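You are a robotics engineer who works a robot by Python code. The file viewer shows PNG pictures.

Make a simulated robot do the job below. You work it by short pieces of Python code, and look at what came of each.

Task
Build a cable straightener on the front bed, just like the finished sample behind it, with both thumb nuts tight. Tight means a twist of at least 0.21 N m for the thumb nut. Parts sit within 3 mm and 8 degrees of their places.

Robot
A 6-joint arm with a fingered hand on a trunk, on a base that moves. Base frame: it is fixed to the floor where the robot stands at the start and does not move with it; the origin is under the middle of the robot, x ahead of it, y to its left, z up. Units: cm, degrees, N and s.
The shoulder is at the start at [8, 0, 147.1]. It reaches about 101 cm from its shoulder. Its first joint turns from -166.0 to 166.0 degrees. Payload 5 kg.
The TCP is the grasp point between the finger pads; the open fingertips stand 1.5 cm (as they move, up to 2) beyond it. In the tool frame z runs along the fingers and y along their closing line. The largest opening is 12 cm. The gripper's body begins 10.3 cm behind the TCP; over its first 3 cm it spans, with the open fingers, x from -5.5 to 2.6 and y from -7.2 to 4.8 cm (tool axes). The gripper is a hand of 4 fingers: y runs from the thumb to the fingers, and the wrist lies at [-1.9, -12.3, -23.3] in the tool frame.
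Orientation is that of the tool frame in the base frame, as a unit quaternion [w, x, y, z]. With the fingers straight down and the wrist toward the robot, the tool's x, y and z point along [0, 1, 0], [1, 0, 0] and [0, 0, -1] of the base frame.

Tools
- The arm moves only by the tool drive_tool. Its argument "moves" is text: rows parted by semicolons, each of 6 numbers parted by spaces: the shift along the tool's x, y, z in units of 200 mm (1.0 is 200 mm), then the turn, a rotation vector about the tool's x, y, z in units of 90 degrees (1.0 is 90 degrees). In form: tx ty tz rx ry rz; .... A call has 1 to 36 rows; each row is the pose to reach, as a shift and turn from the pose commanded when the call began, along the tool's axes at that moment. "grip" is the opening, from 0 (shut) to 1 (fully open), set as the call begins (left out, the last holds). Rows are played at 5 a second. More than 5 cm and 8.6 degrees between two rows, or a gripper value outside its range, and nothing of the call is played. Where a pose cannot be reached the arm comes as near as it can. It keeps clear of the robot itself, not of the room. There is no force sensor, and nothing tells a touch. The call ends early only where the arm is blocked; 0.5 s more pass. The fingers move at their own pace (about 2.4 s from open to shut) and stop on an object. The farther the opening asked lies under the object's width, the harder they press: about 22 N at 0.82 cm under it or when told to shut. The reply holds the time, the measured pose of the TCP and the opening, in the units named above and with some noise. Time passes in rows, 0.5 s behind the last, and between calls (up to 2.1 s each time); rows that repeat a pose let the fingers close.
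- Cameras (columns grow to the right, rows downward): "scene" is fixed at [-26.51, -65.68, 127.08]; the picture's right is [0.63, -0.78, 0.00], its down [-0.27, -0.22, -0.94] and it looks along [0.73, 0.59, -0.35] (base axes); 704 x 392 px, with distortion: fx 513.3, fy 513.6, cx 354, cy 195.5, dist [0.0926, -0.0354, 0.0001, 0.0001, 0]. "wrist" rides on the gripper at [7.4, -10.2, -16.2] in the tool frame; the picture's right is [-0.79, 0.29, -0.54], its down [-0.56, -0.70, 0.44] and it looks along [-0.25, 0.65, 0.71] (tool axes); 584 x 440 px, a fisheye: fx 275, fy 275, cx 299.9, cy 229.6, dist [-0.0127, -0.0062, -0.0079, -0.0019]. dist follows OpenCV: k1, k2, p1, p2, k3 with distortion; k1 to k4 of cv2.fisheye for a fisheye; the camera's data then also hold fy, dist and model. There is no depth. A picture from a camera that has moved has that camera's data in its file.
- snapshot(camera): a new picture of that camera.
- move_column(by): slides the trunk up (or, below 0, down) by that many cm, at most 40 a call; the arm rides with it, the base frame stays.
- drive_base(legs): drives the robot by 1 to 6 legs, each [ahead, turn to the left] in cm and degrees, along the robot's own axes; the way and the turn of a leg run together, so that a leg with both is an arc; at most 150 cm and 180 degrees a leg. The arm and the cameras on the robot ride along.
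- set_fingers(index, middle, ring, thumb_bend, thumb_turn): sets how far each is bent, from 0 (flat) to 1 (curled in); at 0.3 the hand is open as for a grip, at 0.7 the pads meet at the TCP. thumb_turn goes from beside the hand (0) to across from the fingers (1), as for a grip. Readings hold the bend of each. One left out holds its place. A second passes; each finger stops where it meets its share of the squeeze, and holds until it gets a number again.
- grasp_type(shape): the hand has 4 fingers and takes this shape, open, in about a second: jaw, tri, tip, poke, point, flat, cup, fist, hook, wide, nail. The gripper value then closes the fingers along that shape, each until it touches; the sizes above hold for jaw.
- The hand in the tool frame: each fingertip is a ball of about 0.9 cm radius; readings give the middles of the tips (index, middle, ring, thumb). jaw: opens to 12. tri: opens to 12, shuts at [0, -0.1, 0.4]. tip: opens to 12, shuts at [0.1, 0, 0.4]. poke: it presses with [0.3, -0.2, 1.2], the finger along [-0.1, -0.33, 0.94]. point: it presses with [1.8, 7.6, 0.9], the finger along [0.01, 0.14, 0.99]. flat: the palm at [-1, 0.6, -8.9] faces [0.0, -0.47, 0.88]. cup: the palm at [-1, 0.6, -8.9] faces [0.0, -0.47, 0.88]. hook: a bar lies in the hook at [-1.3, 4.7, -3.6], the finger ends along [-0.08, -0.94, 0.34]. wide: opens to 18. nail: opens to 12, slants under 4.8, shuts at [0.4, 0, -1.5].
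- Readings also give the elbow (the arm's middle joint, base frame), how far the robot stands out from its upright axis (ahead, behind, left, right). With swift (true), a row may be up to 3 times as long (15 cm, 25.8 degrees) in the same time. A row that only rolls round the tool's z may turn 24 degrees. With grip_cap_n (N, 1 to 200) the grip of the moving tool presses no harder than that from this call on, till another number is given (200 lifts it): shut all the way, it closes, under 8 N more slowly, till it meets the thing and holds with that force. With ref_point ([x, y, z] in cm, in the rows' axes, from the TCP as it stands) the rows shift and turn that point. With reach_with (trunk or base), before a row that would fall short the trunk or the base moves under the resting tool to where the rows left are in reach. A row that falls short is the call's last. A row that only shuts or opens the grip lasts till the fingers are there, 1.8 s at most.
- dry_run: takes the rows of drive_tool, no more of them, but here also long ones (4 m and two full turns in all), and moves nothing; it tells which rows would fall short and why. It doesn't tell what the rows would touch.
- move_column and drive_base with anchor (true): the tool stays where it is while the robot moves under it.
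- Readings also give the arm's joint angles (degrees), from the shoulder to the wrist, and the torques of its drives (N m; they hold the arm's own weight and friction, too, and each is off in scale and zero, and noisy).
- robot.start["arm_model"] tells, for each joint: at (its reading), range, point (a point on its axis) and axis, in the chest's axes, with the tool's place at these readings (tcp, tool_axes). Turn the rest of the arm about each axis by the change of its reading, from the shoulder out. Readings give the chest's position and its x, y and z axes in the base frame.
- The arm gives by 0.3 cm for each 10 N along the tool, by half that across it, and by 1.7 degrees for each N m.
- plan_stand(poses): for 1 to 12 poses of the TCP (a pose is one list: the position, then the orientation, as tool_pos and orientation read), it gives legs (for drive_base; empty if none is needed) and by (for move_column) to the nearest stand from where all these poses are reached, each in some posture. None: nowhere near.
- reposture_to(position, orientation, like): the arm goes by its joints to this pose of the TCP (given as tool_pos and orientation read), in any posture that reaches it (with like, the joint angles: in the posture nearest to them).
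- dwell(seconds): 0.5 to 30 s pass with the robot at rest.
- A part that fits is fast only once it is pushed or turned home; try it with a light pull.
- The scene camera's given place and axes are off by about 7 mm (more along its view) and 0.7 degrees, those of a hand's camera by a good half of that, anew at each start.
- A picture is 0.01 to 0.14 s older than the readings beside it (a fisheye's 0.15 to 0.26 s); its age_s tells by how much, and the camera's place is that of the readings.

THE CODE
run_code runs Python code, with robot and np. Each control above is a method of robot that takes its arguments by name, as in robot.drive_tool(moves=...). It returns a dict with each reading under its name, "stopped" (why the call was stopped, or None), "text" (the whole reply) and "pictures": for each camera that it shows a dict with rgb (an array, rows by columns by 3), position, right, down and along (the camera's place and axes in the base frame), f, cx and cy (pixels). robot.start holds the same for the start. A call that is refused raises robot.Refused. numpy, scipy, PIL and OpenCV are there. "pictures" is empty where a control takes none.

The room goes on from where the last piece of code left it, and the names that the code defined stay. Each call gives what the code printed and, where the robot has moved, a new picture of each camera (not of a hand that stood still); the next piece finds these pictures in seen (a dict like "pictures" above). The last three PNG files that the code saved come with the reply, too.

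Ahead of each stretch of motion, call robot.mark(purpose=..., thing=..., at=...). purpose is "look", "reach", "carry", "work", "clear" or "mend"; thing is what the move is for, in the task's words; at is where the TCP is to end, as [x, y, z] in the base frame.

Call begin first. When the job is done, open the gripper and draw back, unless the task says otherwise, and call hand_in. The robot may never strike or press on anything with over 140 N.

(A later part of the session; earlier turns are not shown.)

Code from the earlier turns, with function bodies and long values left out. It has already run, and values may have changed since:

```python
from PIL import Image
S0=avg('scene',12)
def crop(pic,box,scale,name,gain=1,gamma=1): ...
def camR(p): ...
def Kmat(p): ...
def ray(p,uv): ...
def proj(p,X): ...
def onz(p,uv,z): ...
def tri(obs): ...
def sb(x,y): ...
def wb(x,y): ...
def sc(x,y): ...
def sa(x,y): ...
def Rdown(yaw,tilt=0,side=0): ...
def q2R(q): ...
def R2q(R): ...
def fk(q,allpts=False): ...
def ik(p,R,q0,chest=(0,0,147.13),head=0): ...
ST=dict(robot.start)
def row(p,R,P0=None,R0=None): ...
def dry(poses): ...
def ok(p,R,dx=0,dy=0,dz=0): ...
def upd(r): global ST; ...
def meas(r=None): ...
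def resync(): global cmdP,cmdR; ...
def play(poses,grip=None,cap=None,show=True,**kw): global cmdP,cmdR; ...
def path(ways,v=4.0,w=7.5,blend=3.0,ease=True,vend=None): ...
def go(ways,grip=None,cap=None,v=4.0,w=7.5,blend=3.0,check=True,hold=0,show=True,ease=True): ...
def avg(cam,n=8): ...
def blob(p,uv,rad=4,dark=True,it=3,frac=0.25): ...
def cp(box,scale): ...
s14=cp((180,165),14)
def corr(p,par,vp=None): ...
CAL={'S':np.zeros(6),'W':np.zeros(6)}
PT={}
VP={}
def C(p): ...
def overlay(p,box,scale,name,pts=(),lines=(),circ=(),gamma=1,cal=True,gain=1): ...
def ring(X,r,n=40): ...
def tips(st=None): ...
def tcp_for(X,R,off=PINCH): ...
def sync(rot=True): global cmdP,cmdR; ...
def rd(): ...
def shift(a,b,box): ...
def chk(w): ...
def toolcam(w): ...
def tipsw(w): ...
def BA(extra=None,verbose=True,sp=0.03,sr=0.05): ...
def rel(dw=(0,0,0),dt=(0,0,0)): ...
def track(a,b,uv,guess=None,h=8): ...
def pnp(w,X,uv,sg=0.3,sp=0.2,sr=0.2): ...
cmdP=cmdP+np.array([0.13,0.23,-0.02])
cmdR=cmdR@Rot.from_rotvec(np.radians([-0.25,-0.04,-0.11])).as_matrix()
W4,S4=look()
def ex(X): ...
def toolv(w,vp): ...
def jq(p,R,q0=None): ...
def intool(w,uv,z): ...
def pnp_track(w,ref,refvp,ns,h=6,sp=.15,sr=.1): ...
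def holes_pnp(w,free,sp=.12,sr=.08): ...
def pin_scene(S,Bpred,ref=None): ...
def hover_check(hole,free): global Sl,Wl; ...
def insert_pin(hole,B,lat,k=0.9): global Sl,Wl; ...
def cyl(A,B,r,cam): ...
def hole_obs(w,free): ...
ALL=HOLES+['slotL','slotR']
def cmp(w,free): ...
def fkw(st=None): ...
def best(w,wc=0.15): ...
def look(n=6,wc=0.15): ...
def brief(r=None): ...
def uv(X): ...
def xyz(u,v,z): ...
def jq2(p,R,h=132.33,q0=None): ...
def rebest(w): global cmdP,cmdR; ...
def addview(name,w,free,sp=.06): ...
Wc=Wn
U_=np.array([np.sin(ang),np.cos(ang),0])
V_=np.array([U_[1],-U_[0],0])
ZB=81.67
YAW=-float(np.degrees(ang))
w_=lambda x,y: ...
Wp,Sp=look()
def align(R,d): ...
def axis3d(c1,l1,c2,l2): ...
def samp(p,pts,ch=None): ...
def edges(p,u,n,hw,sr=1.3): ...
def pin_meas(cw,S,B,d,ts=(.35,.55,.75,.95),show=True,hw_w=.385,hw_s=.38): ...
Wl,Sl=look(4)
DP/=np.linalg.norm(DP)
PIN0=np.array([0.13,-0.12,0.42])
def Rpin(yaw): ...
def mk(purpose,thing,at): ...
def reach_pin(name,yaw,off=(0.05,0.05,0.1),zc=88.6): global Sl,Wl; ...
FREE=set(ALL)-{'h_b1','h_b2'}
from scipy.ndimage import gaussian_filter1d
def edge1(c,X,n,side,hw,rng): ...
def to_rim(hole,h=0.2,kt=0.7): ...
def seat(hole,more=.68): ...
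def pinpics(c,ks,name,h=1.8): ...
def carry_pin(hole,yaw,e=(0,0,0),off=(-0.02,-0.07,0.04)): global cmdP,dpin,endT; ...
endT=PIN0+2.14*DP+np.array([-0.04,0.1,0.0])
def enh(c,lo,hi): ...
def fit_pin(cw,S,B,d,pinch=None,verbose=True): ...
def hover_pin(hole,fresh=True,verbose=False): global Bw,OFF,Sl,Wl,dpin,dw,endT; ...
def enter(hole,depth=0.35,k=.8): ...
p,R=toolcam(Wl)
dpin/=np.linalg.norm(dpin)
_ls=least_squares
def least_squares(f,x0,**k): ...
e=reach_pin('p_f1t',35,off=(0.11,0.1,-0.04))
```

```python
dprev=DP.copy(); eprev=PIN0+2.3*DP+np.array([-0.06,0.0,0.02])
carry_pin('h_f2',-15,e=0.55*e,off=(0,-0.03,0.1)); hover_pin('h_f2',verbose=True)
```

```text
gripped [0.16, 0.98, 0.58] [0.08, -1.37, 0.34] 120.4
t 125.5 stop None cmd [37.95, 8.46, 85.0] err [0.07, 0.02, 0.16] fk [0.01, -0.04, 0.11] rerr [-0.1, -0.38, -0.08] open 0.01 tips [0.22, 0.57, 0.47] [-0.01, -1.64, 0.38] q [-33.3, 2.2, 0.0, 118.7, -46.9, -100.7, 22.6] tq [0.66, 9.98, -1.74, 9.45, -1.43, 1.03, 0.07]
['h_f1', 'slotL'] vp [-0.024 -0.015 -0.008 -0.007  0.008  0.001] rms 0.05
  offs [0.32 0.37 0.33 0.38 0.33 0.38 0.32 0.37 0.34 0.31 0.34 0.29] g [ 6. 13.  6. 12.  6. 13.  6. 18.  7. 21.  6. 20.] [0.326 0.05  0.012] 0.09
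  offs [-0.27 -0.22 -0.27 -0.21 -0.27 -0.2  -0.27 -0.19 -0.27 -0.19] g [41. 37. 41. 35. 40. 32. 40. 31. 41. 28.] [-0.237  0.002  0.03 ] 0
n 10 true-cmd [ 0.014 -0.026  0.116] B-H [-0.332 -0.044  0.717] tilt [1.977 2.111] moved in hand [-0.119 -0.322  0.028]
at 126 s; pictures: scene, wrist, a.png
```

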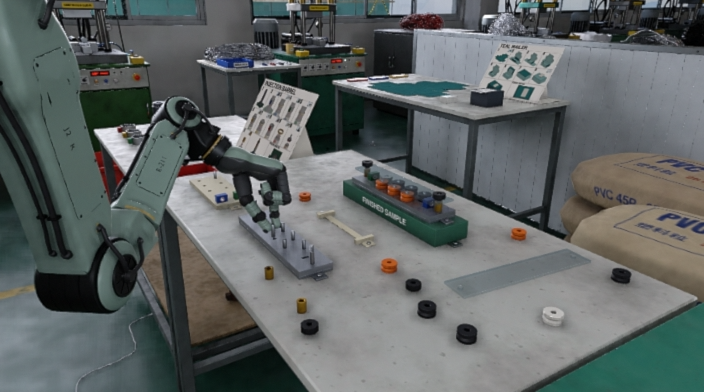

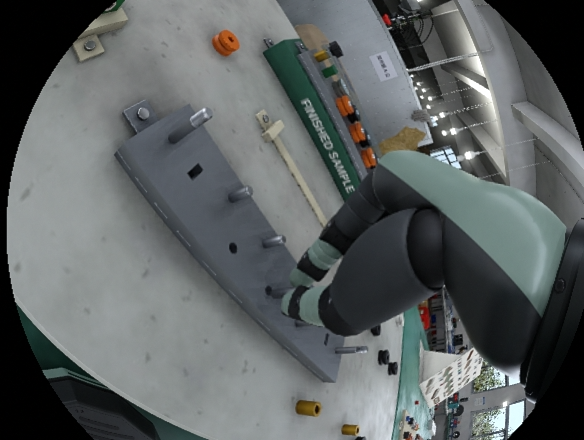

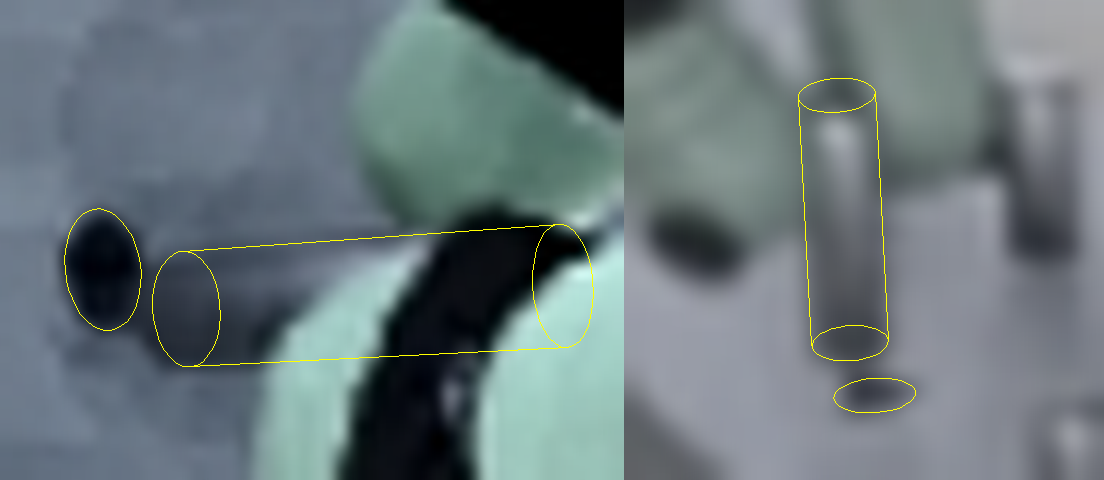

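```python
def fit_pin(cw,S,B,d,pinch=None,verbose=True):
    out=[]
    for c,hw,rng in ((cw,.39,.11),(C(S),.385,.2)):
        v=B-c['position']; n=np.cross(d,v); n/=np.linalg.norm(n)
        sc=np.linalg.norm(proj(c,B+n*.1)-proj(c,B))/.1
        tb=np.arange(.2,.61,.08) if c is cw else np.arange(.3,.66,.09)
        os_=np.arange(-.5,.501,.02); sco=[]
        for o in os_:
            Xs=B+n*o-np.outer(tb,d); e=.6/sc; f=lambda s:samp(c,proj(c,Xs+n*s))
            sco.append(np.minimum(f(-hw-e)-f(-hw+e),60).sum()+np.minimum(f(hw+e)-f(hw-e),60).sum())
        o=os_[np.argmax(sco)]; rows=[]
        for t in tb:
            for side in (-1,1):
                s,g=edge1(c,B+n*o-t*d,n,side,hw,rng); rows.append((t,o+s,g,side))
        rows=np.array(rows); wg=np.sqrt(np.clip(rows[:,2],0,10)/10)/.03
        op=(pinch-(B-2.2*d))@n
        f=lambda x:np.r_[wg*(x[0]+x[1]*rows[:,0]+x[2]*rows[:,3]-rows[:,1]),(x[0]+2.2*x[1]-op)/.08,x[1]/.03,x[2]/.02]
        x=least_squares(f,[o,0.02,0],loss='soft_l1').x; out.append((n,x[:2],(rows[:,2]>2.5).sum()))
        if verbose: print('  offs',rows[:,1].round(2),'g',rows[:,2].round(0),x,op)
    N=np.array([o[0][:2] for o in out])
    dB=np.linalg.solve(N,[o[1][0] for o in out]); dd=np.linalg.solve(N,[o[1][1] for o in out])
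    d2=d-np.r_[dd,0]; return B+np.r_[dB,0],d2/np.linalg.norm(d2),min(o[2] for o in out)
def hover_pin(hole,fresh=True,verbose=False):
    global Wl,Sl,endT,dpin,OFF,Bw,dw
    if fresh: Wl,Sl=look(12)
    vp=holes_pnp(Wl,[k for k in ALL if k in FREE and k!=hole],sp=.07,sr=.06); cl=corr(Wl,CAL['W'],vp); p,R=toolv(Wl,vp); OFF=p-cmdP
    f=np.array(ST['fingertips']); m=(f[0]+f[3])/2+[0,0.05,0]
    H=PT[hole]; B,d,n=fit_pin(cl,Sl,p+R@endT,R@dpin,p+R@m,verbose); 
    print('n',n,'true-cmd',OFF,'B-H',B-H,'tilt',np.degrees(d[:2]),'moved in hand',R.T@(B-p)-endT,f[[0,3]].tolist())
    if n>=4: endT=R.T@(B-p); dpin=R.T@d
    Bw,dw=B,d; A=B-2.8*d
    i1=overlay(enh(cl,20,140),(260,268,312,308),12,'a.png',lines=cyl(A,B,.38,cl)+[ring(H,.41)],cal=False)
    u=proj(C(Sl),H).astype(int); box=(u[0]-12,u[1]-19,u[0]+12,u[1]+5)
    i2=overlay(Sl,box,20,'a.png',lines=cyl(A,B,.38,C(Sl))+[ring(H,.41)],gamma=.8)
    im=Image.new('RGB',(1104,480)); im.paste(i1,(0,0)); im.paste(i2,(624,0)); im.save('a.png')
    return n
dpin=DP.copy(); endT=endT+0.08*DP
hover_pin('h_f2',fresh=False,verbose=True)
to_rim('h_f2',.25); n=hover_pin('h_f2',verbose=True)
```

```text
['h_f1', 'slotL'] vp [-0.024 -0.015 -0.008 -0.007  0.008  0.001] rms 0.05
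  offs [ 0.02  0.03  0.    0.03  0.    0.04  0.    0.05  0.    0.05 -0.01  0.03] g [ 7. 14.  7. 13.  6. 13.  6. 12.  6. 13.  6. 18.] [ 0.025 -0.013  0.015] -0.06577721580214152
  offs [-0.01  0.   -0.02  0.   -0.02  0.01 -0.02  0.01 -0.02  0.03] g [44. 42. 43. 40. 42. 37. 41. 35. 40. 33.] [-0.001 -0.01   0.011] -0.10563234815673787
n 10 true-cmd [ 0.014 -0.026  0.116] B-H [-0.35  -0.064  0.637] tilt [-0.336 -1.497] moved in hand [-0.022 -0.013  0.009] [[0.22, 0.57, 0.47], [-0.01, -1.64, 0.38]]
['h_f1', 'slotL'] vp [-0.045  0.006 -0.005 -0.001  0.01  -0.002] rms 0.03
  offs [-0.03  0.   -0.03  0.01 -0.03  0.02 -0.02  0.02 -0.01  0.01  0.   -0.02] g [ 9. 12. 10. 11.  9. 11.  9. 10.  9.  8. 10. 14.] [-0.005 -0.005  0.012] -0.06195745047774507
  offs [-0.01 -0.01 -0.01 -0.01 -0.01 -0.01  0.    0.    0.    0.01] g [55. 63. 55. 62. 54. 61. 54. 59. 54. 58.] [-0.004 -0.005  0.001] -0.08263038950104487
n 10 true-cmd [-0.037  0.006  0.069] B-H [-0.039  0.061  0.201] tilt [ 0.019 -0.545] moved in hand [ 0.007  0.    -0.003] [[0.22, 0.57, 0.47], [-0.01, -1.64, 0.38]]
at 126 s; pictures: scene, wrist, a.png
```

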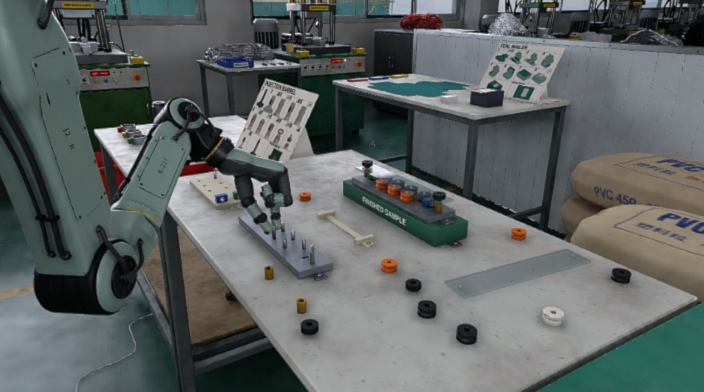

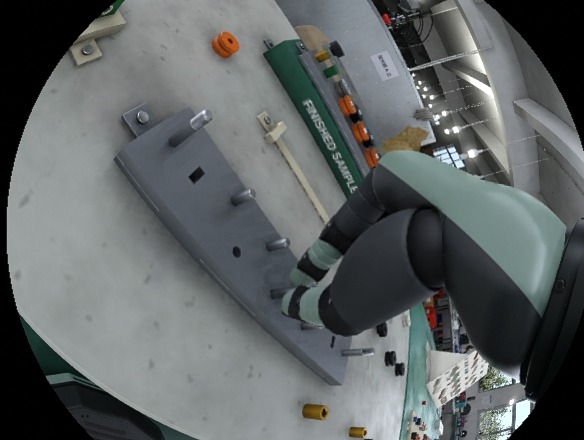

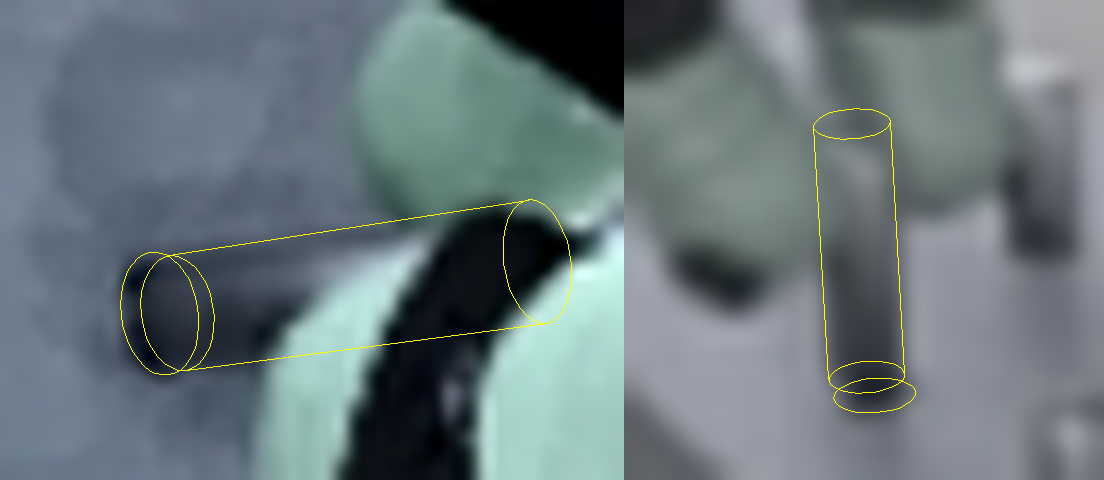

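```python
enter('h_f2')
```

```text
t 127.3 stop None cmd [38.32, 8.42, 84.07] err [0.12, 0.13, 0.05] fk [0.01, 0.14, 0.09] rerr [-0.04, -0.05, -0.06] open 0.01 tips [0.22, 0.57, 0.47] [-0.01, -1.64, 0.38] q [-32.6, 1.7, 0.0, 117.9, -45.4, -98.9, 24.2] tq [0.62, 10.73, -1.78, 9.91, -1.47, 1.01, 0.07]
tips moved [[0.0, 0.0, 0.0], [0.0, 0.0, 0.0]] dtq [-0.11  0.84  0.07 -0.5   0.14 -0.1   0.11]
at 127 s; pictures: scene, wrist, c.png
```

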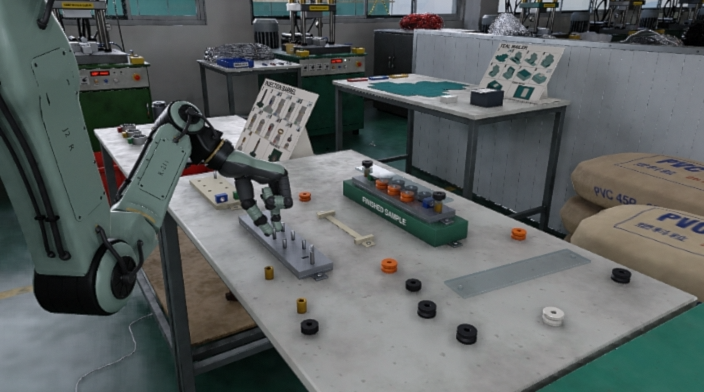

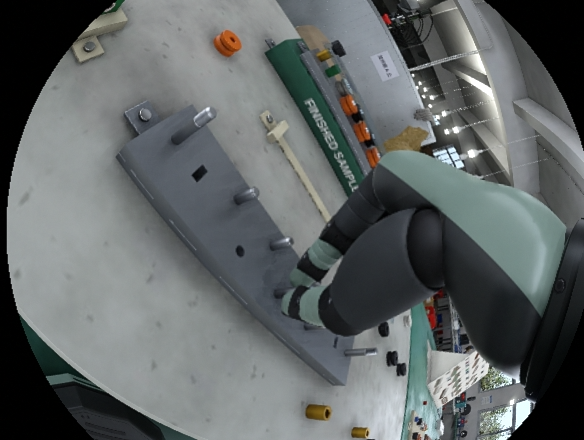

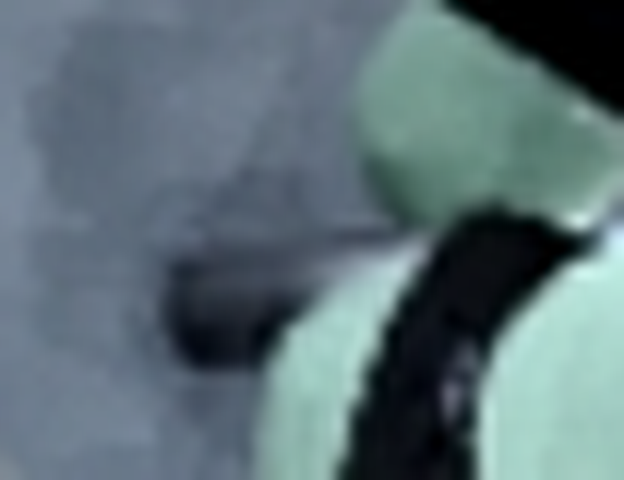

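```python
seat('h_f2',.75)
e=reach_pin('p_b1t',38,off=(0.03,0.03,0.02))
```

```text
t 128.4 stop None cmd [38.32, 8.42, 83.32] err [-0.08, 0.06, 0.2] fk [-0.0, 0.13, 0.29] rerr [-0.32, 0.17, 0.08] open 0.01 tips [0.22, 0.57, 0.47] [-0.01, -1.64, 0.38] q [-32.6, 1.3, 0.0, 117.3, -45.3, -98.1, 25.0] tq [0.91, 8.51, -1.63, 9.22, -1.05, 0.52, -0.02]
t 134.1 stop None cmd [54.7, 50.29, 83.01] err [-0.06, 0.04, 0.06] fk [-0.01, 0.02, 0.11] rerr [0.24, -0.18, 0.16] open 1.91 tips [0.12, 1.88, 0.49] [-0.05, -2.0, 0.3] q [-48.6, 42.2, 0.0, 53.0, -32.1, -58.7, 10.9] tq [1.31, 26.7, -2.0, 10.7, -1.13, 1.23, 0.13]
true-cmd [-0.037  0.034  0.07 ] pin-pinch (world) [ 0.067 -0.003 -0.051] tool [-0.016  0.047  0.068]
at 134 s; pictures: scene, wrist, a.png
```

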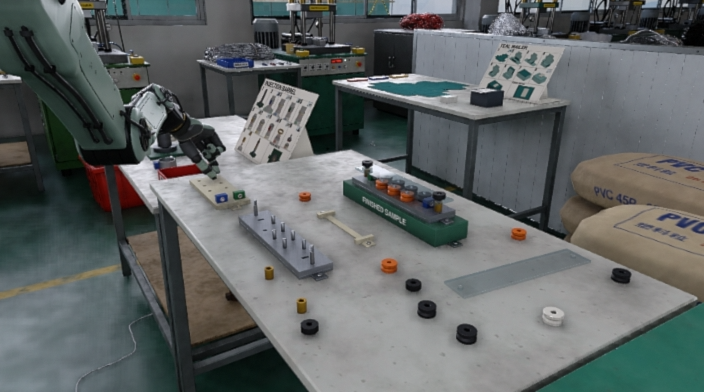

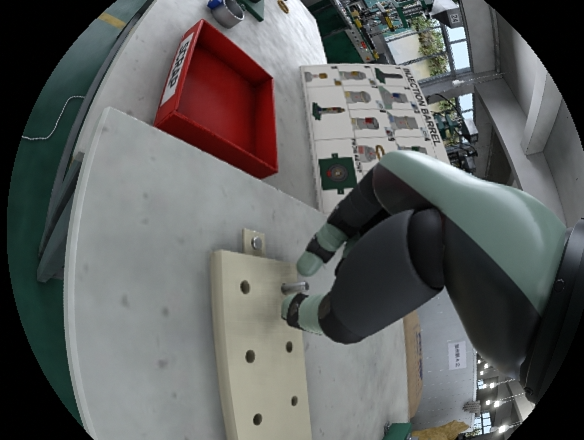

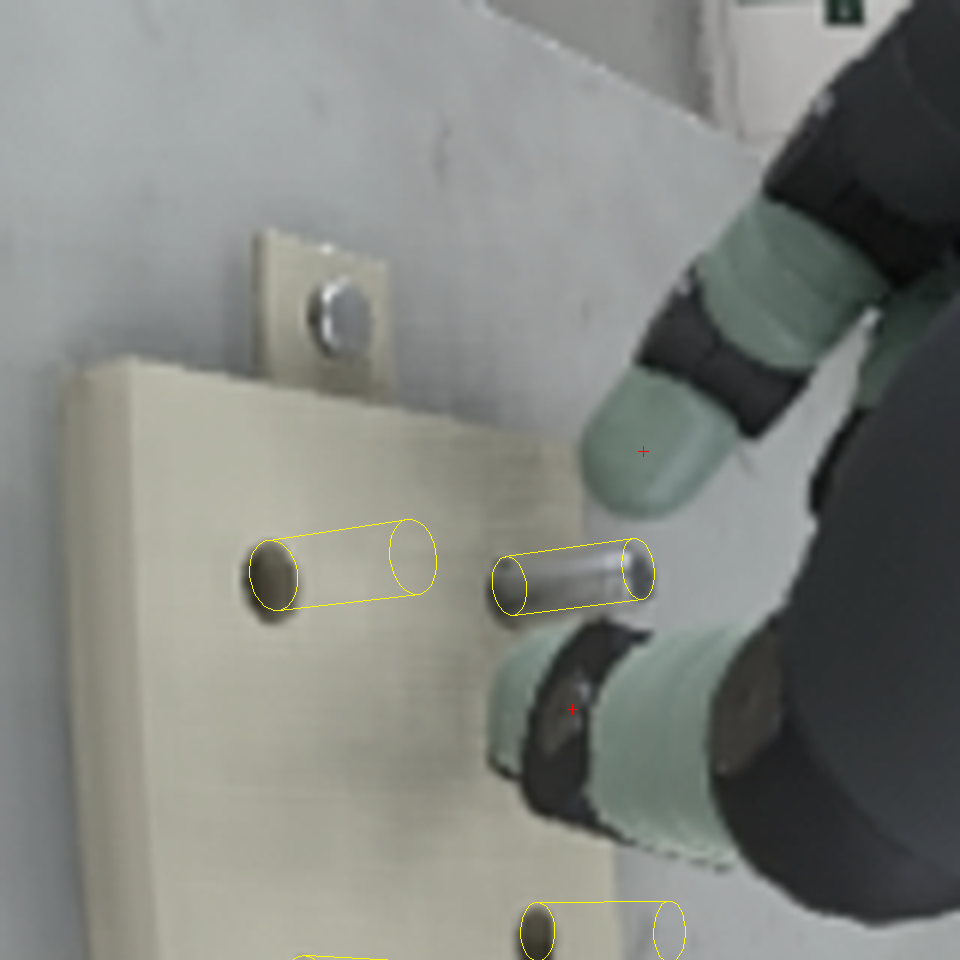

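```python
eprev=PIN0+2.28*DP+np.array([-0.06,-0.04,0.02])
carry_pin('h_f1',-14,off=(0,0.02,0.1)); hover_pin('h_f1',verbose=True)
```

```text
gripped [0.32, 0.81, 0.49] [-0.06, -1.32, 0.31] 135.8
t 140.1 stop None cmd [39.5, 12.96, 84.99] err [0.08, 0.14, -0.03] fk [0.06, 0.08, 0.15] rerr [-0.05, -0.14, 0.08] open 0.33 tips [0.32, 0.81, 0.49] [-0.06, -1.32, 0.31] q [-37.4, 7.0, 0.0, 112.9, -47.8, -101.9, 25.4] tq [1.15, 12.06, -2.27, 9.87, -1.48, 0.93, -0.04]
['slotL', 'slotR'] vp [ 0.025 -0.082  0.035 -0.091  0.009  0.083] rms 0.24
  offs [0.11 0.11 0.11 0.11 0.11 0.12 0.11 0.09 0.12 0.08 0.13 0.09] g [ 9. 14. 10. 13. 11. 10. 11.  7. 11.  5. 10.  7.] [ 0.114 -0.016 -0.005] -0.00967524540780429
  offs [-0.09 -0.12 -0.1  -0.11 -0.11 -0.1  -0.11 -0.1  -0.12 -0.09] g [52. 47. 49. 45. 47. 44. 46. 44. 45. 43.] [-0.107  0.005  0.001] -0.07262040936782323
n 10 true-cmd [ 0.103 -0.006  0.121] B-H [-0.027 -0.026  0.721] tilt [-0.747 -0.679] moved in hand [-0.024 -0.13  -0.   ] [[0.32, 0.81, 0.49], [-0.06, -1.32, 0.31]]
at 140 s; pictures: scene, wrist, a.png
```

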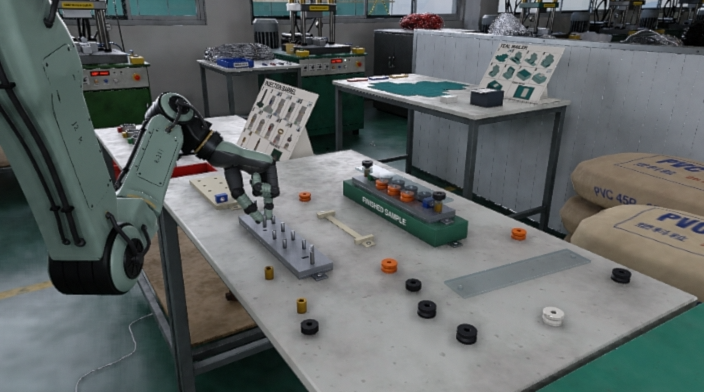

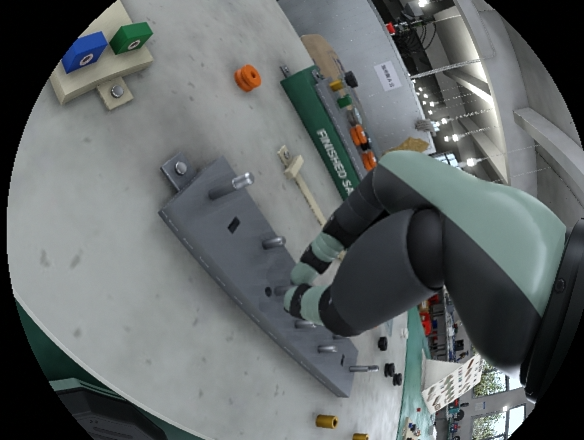

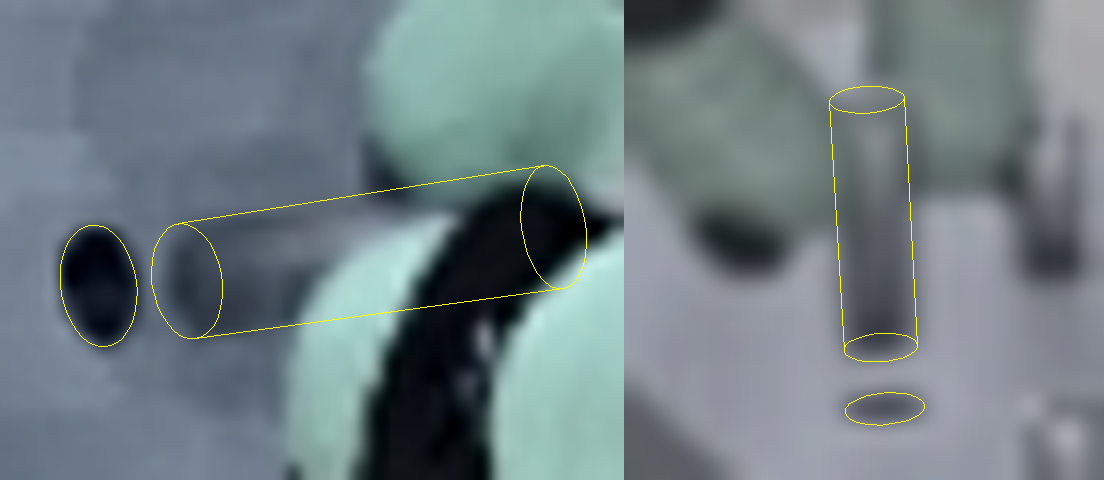

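```python
Wg=Wl; vpg=holes_pnp(Wg,['slotL','slotR','h_f1'],.07,.06)
enter('h_f1',depth=.42)
crop(Wg,(45,0,175,120),9,'a.png',gamma=.8)
crop(Wp,(310,55,530,175),6,'b.png',gamma=.75)
```

```text
['slotL', 'slotR'] vp [ 0.025 -0.082  0.035 -0.091  0.009  0.083] rms 0.24
t 141.0 stop None cmd [39.52, 12.98, 83.84] err [0.03, 0.01, 0.17] fk [0.06, 0.02, 0.17] rerr [-0.09, -0.14, -0.08] open 0.33 tips [0.32, 0.81, 0.49] [-0.06, -1.32, 0.31] q [-37.4, 6.4, 0.0, 111.6, -47.6, -100.6, 26.7] tq [1.6, 11.68, -1.82, 9.95, -1.58, 0.88, 0.04]
tips moved [[0.0, 0.0, 0.0], [0.0, 0.0, 0.0]] dtq [ 0.45 -0.38  0.45  0.08 -0.1  -0.05  0.08]
at 141 s; pictures: scene, wrist, c.png, a.png, b.png
```

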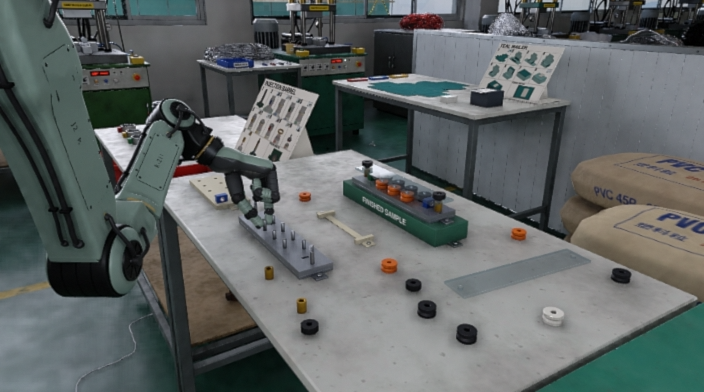

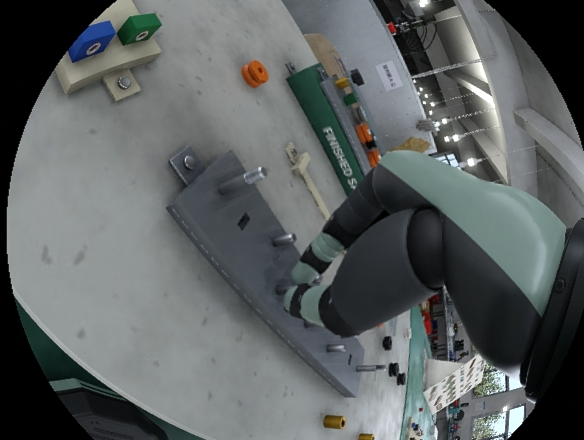

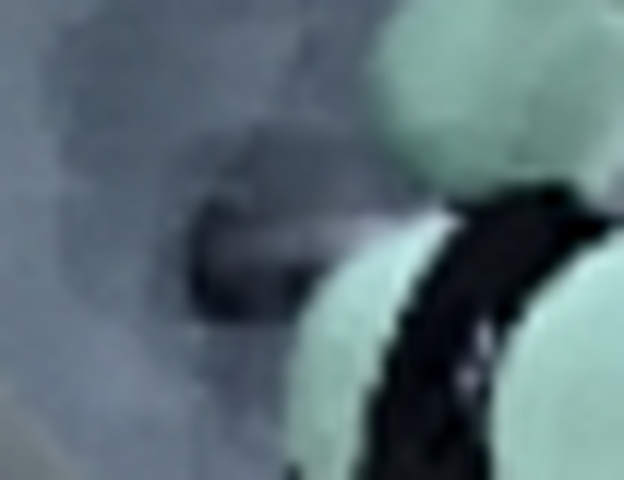

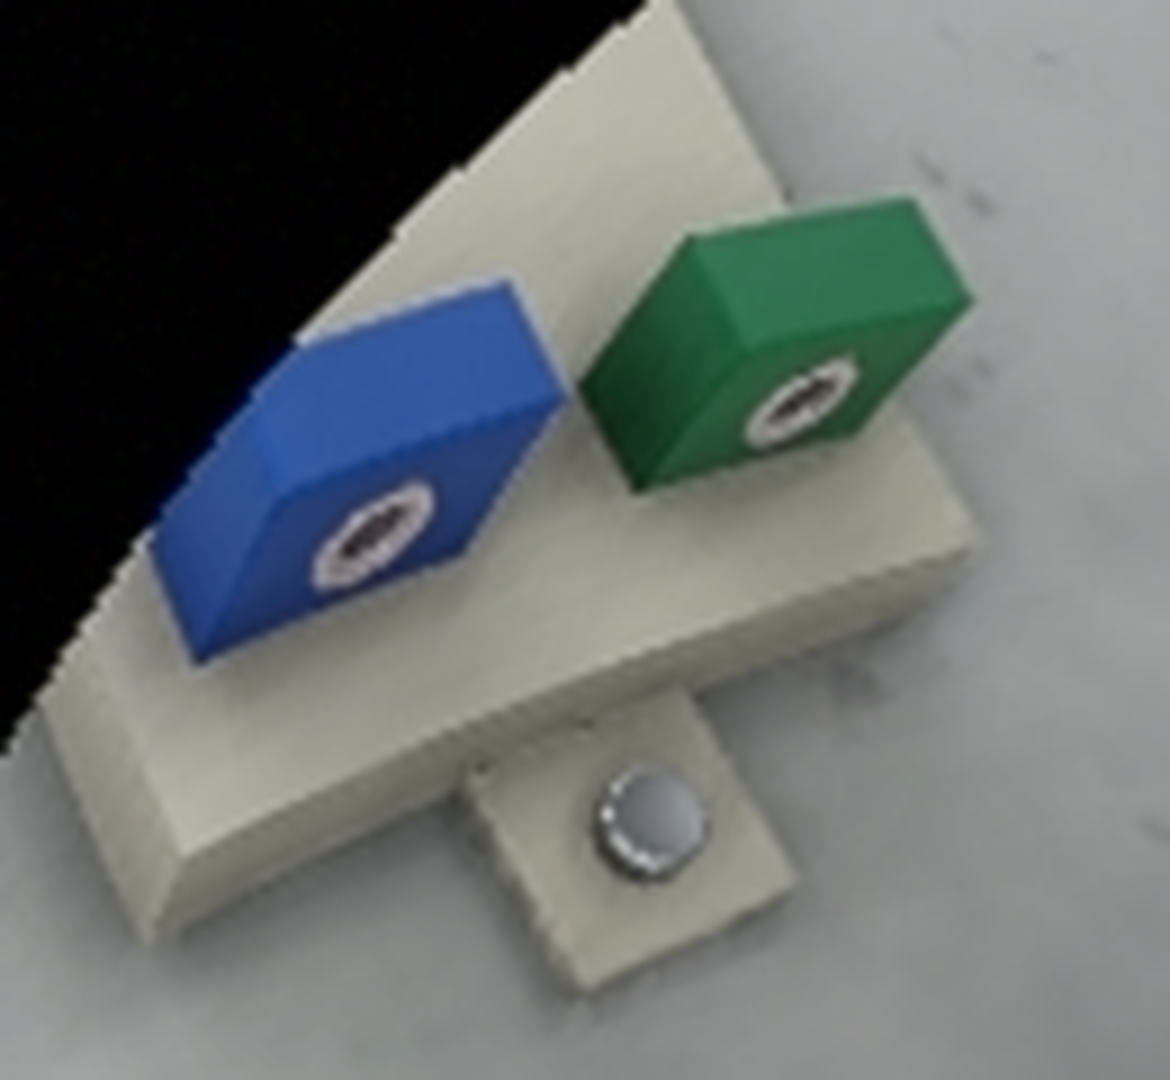

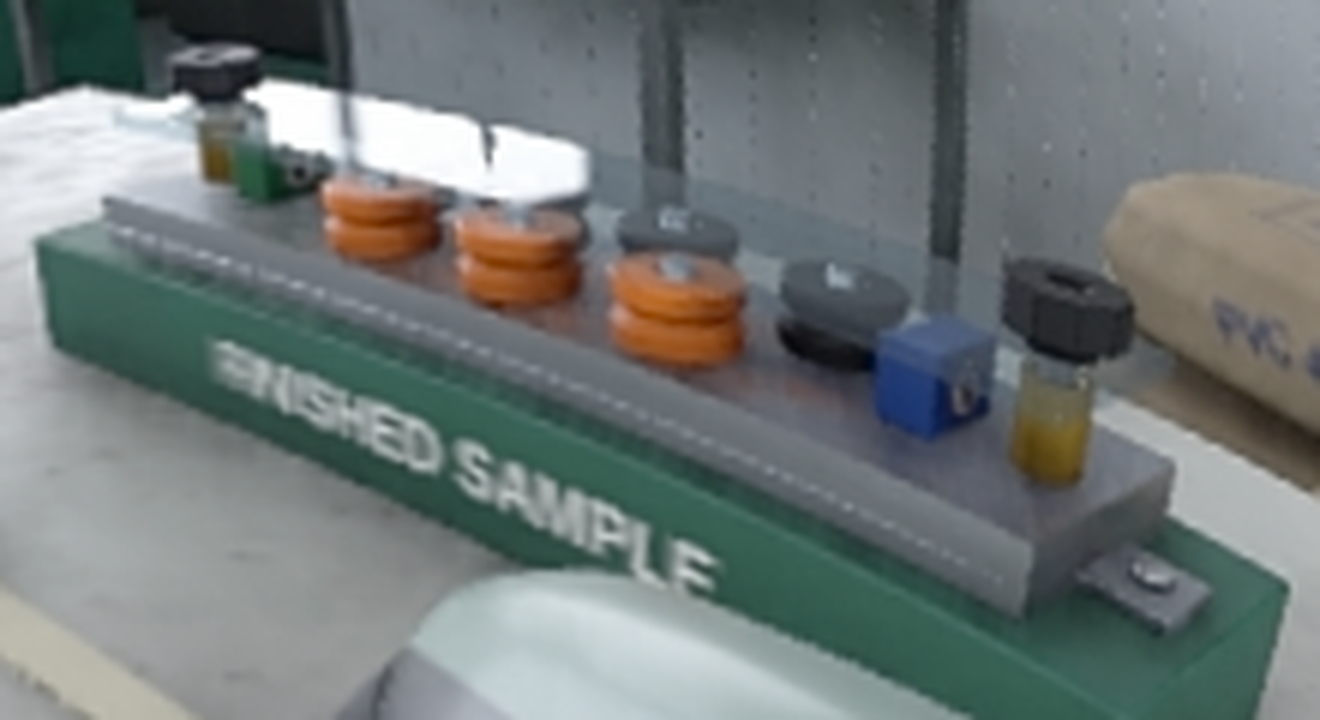

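```python
seat('h_f1',.62)
cg=corr(Wg,CAL['W'],vpg); c4=corr(W4,CAL['W'],VP['W4']); cS=C(S0)
g_=cp((45,0),9); a_=cp((0,70),5)
# corner code: (su,sv,top)
ob=[(cg,'g',(1,-1,1),g_(693,238)),(cg,'g',(1,1,1),g_(913,197)),(cg,'g',(-1,1,1),g_(973,296)),(cg,'g',(-1,-1,1),g_(750,350)),(cg,'g',(-1,-1,0),g_(638,493)),(cg,'g',(-1,1,0),g_(853,437)),(cg,'g',(1,-1,0),g_(580,388)),
(cg,'b',(1,1,1),g_(511,279)),(cg,'b',(-1,1,1),g_(568,397)),(cg,'b',(-1,-1,1),g_(284,497)),(cg,'b',(-1,-1,0),g_(196,665)),(cg,'b',(-1,1,0),g_(464,553)),(cg,'b',(1,-1,0),g_(148,543)),
(c4,'g',(1,-1,1),a_(366,460)),(c4,'g',(1,1,1),a_(472,369)),(c4,'g',(-1,1,1),a_(520,410)),(c4,'g',(-1,-1,0),a_(418,567)),(c4,'g',(-1,1,0),a_(519,476)),(c4,'g',(1,-1,0),a_(371,526)),
(c4,'b',(1,-1,1),a_(181,647)),(c4,'b',(1,1,1),a_(288,533)),(c4,'b',(-1,1,1),a_(336,582)),(c4,'b',(-1,-1,0),a_(247,755)),(c4,'b',(-1,1,0),a_(348,640)),
(cS,'g',(1,-1,1),s14(742,368)),(cS,'g',(-1,1,1),s14(908,366)),(cS,'g',(-1,-1,0),s14(778,486)),(cS,'g',(-1,1,0),s14(916,458)),(cS,'b',(-1,1,1),s14(666,412)),(cS,'b',(-1,-1,0),s14(525,538)),(cS,'b',(-1,1,0),s14(672,508))]
def gm(x,k,c):
    o=x[0:2] if k=='g' else x[2:4]; a=np.radians(x[8] if k=='g' else x[9]); Uu=np.array([np.sin(a),np.cos(a),0]);Vv=np.array([Uu[1],-Uu[0],0])
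    return np.r_[o,x[4]]+c[0]*x[5]/2*Uu+c[1]*x[6]/2*Vv+[0,0,c[2]*x[7]]
s=least_squares(lambda x:np.concatenate([proj(c,gm(x,k,cc))-u for c,k,cc,u in ob]),[48.7,33,44.5,34.4,81.2,1.26,2.7,1.8,18.5,18.5],loss='soft_l1')
GX=s.x; print(GX,np.sqrt((s.fun**2).mean()),uv(np.r_[GX[:2],0]),uv(np.r_[GX[2:4],0]))
cc=corr(Wc,CAL['W'],VP['Wc']); c_=cp((90,0),4)
print('slotR',[uv(onz(cc,c_(*q),ZB))[:2] for q in [(566,931),(639,922),(646,953),(573,964)]])
print('slotL',[uv(onz(c4,a_(*q),ZB))[:2] for q in [(1198,1068),(1226,1082),(1189,1160),(1157,1142)]])
```

```text
t 141.9 stop None cmd [39.52, 12.98, 83.22] err [0.13, 0.06, 0.16] fk [-0.0, 0.01, 0.1] rerr [0.04, -0.08, 0.06] open 0.33 tips [0.32, 0.81, 0.49] [-0.06, -1.32, 0.31] q [-37.4, 6.0, 0.0, 110.9, -47.4, -99.9, 27.5] tq [1.12, 11.44, -1.7, 9.7, -1.47, 0.52, -0.01]
[48.95  33.077 44.774 34.462 81.205  1.347  2.568  1.756 18.538 18.509] 0.275929741502989 [27.011  1.219  0.   ] [27.002 -3.181  0.   ]
slotR [array([-10.306,  -0.658]), array([-10.305,   0.794]), array([-10.905,   0.727]), array([-10.919,  -0.717])]
slotL [array([10.84 ,  0.751]), array([10.336,  0.804]), array([10.327, -0.683]), array([10.897, -0.703])]
at 142 s; pictures: scene, wrist
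```

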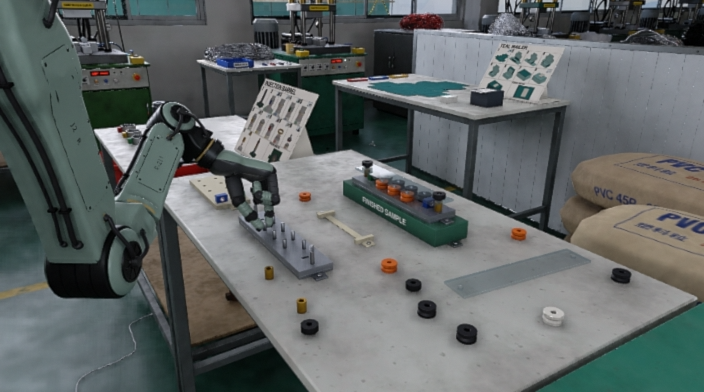

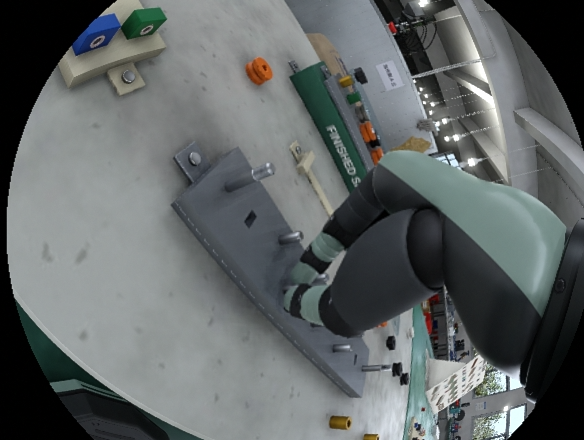

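```python
def Rgrip(yaw,side,cY=(0.04,1,0.04)):
    """tool orientation whose pinch line is level and points along yaw"""
    y=np.array(cY,float); y/=np.linalg.norm(y); z=np.array([np.sin(np.radians(side)),0,np.cos(np.radians(side))]); z-=y*(y@z); z/=np.linalg.norm(z)
    return Rdown(yaw)@np.array([np.cross(y,z),y,z])
def boxlines(ctr,Rb,dims):
    """ctr: middle of the bottom face; Rb columns: u,v,up"""
    a,b,h=dims; P=lambda s,t,z:np.array(ctr)+Rb@np.array([s*a/2,t*b/2,z*h])
    L=[np.array([P(1,1,z),P(1,-1,z),P(-1,-1,z),P(-1,1,z),P(1,1,z)]) for z in (0,1)]
    return L+[np.array([P(s,t,0),P(s,t,1)]) for s in(1,-1) for t in (1,-1)]
RB=np.array([U_,V_,[0,0,1]]).T
GD=(GX[5],GX[6],GX[7]); GB=np.r_[GX[2:4],GX[4]]; GG=np.r_[GX[0:2],GX[4]]
Rg=Rgrip(YAW,20)
IDX=np.array([0.16,2.22,0.48])
Tb=GB+2.09*V_+[0,0,GD[2]-0.38]-Rg@IDX-np.array([0.05,0.05,0.1]); print(Tb,jq2(Tb,Rg))
mk('clear','axle pin',rel((0,0,4))); play([(cmdP,cmdR)],grip=0.16,show=False)
mk('reach','blue cable guide',Tb)
go([(np.r_[cmdP[:2],88.8],cmdR),(np.r_[Tb[:2],88.2],Rg),(Tb+[0,0,1.5],Rg)],blend=1.8,hold=2,grip=0.235)
Wl,Sl=look(); t=tipsw(Wl); print([uv(a)-uv(GB) for a in t[[0,3]]])
overlay(Wl,(230,220,350,350),8,'a.png',pts=t[[0,3]],lines=boxlines(GB,RB,GD)+boxlines(GG,RB,GD),gamma=.8)
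overlay(Sl,(195,160,260,215),16,'b.png',pts=t[[0,3]],lines=boxlines(GB,RB,GD)+boxlines(GG,RB,GD),circ=[(t[0],.8),(t[3],.9)],gamma=.8)
```

```text
[44.601 34.524 82.873] [-50, 32, 72, -45, -102, 52]
t 146.1 stop None cmd [44.6, 34.52, 84.37] err [-0.06, -0.08, 0.04] fk [-0.04, -0.01, 0.07] rerr [-0.15, -0.22, -0.13] open 2.73 tips [0.13, 2.27, 0.45] [-0.01, -2.36, 0.35] q [-49.9, 32.6, 0.0, 74.3, -45.8, -103.8, 50.3] tq [0.92, 21.53, -1.7, 9.75, -1.54, 0.46, 0.0]
[array([-0.093,  2.085,  2.877]), array([-0.092, -2.547,  2.772])]
at 146 s; pictures: scene, wrist, a.png, b.png
```

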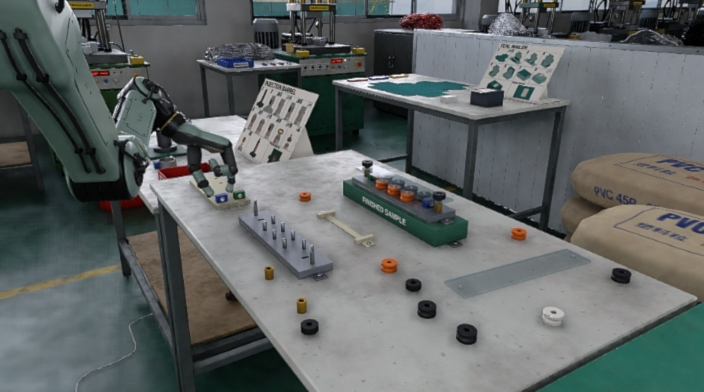

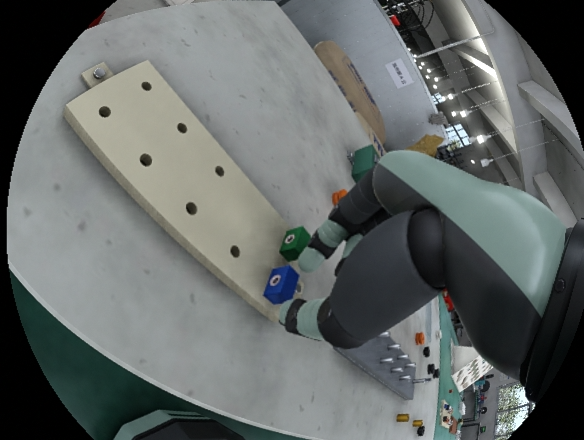

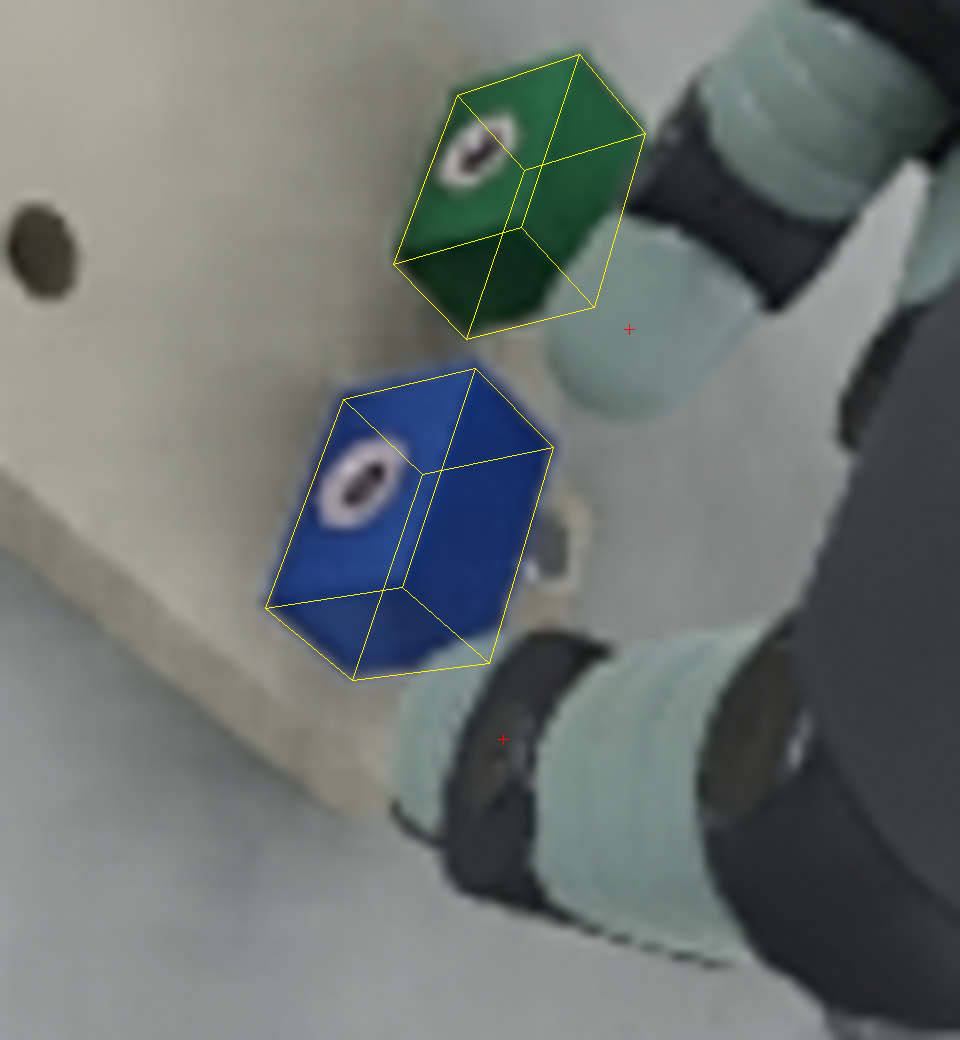

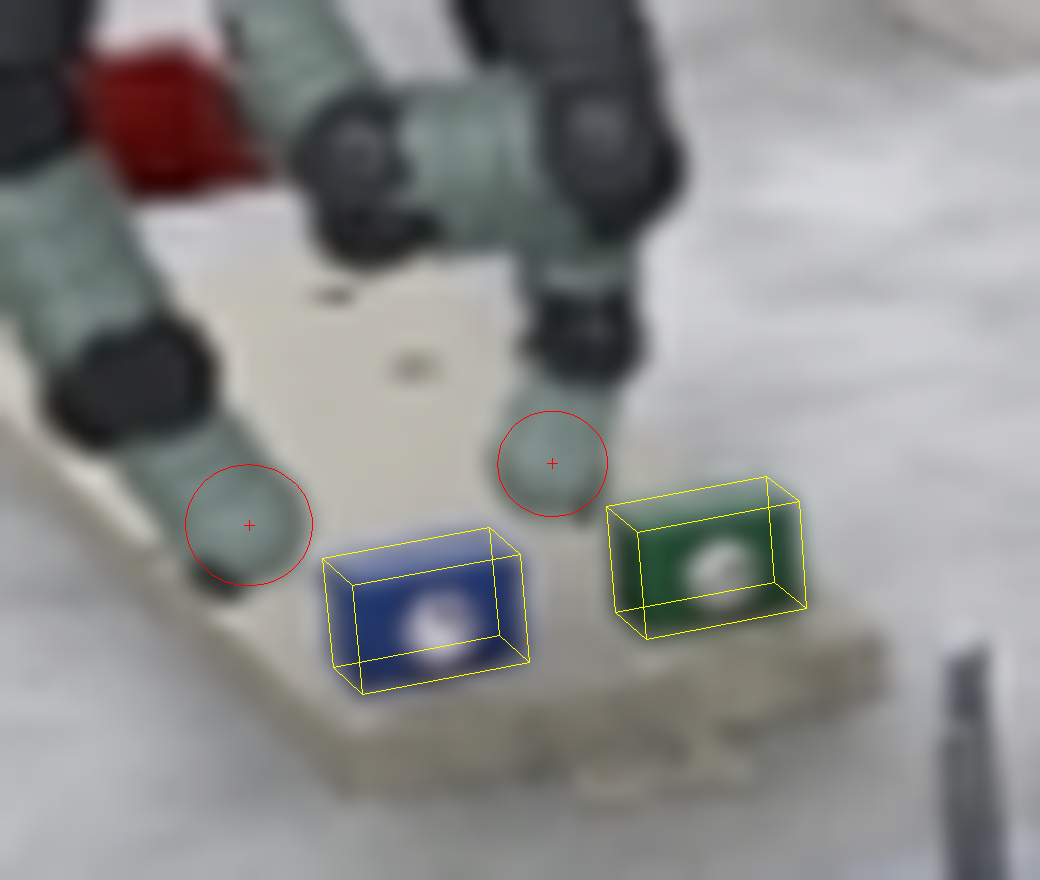

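```python
d=0.07*U_+0.03*V_
r=play([(rel(d+[0,0,-z]),cmdR) for z in (.3,.7,1.05,1.35,1.52,1.52)])
Wl,Sl=look(); t=tipsw(Wl); print([uv(a)-uv(GB) for a in t[[0,3]]])
overlay(Wl,(250,220,350,340),8,'a.png',pts=t[[0,3]],lines=boxlines(GB,RB,GD)+boxlines(GG,RB,GD),gamma=.8)
overlay(Sl,(200,170,255,215),16,'b.png',pts=t[[0,3]],gamma=.8)
```

```text
t 147.4 stop None cmd [44.65, 34.58, 82.85] err [-0.07, 0.1, 0.09] fk [0.05, 0.06, 0.23] rerr [-0.37, -0.1, -0.09] open 2.82 tips [0.05, 2.23, 0.55] [-0.01, -2.36, 0.35] q [-49.9, 32.5, 0.0, 72.1, -45.5, -102.1, 52.1] tq [1.48, 20.24, -1.58, 9.46, -1.49, 0.39, -0.03]
[array([-0.055,  2.089,  1.378]), array([ 0.055, -2.504,  1.327])]
at 148 s; pictures: scene, wrist, a.png, b.png
```

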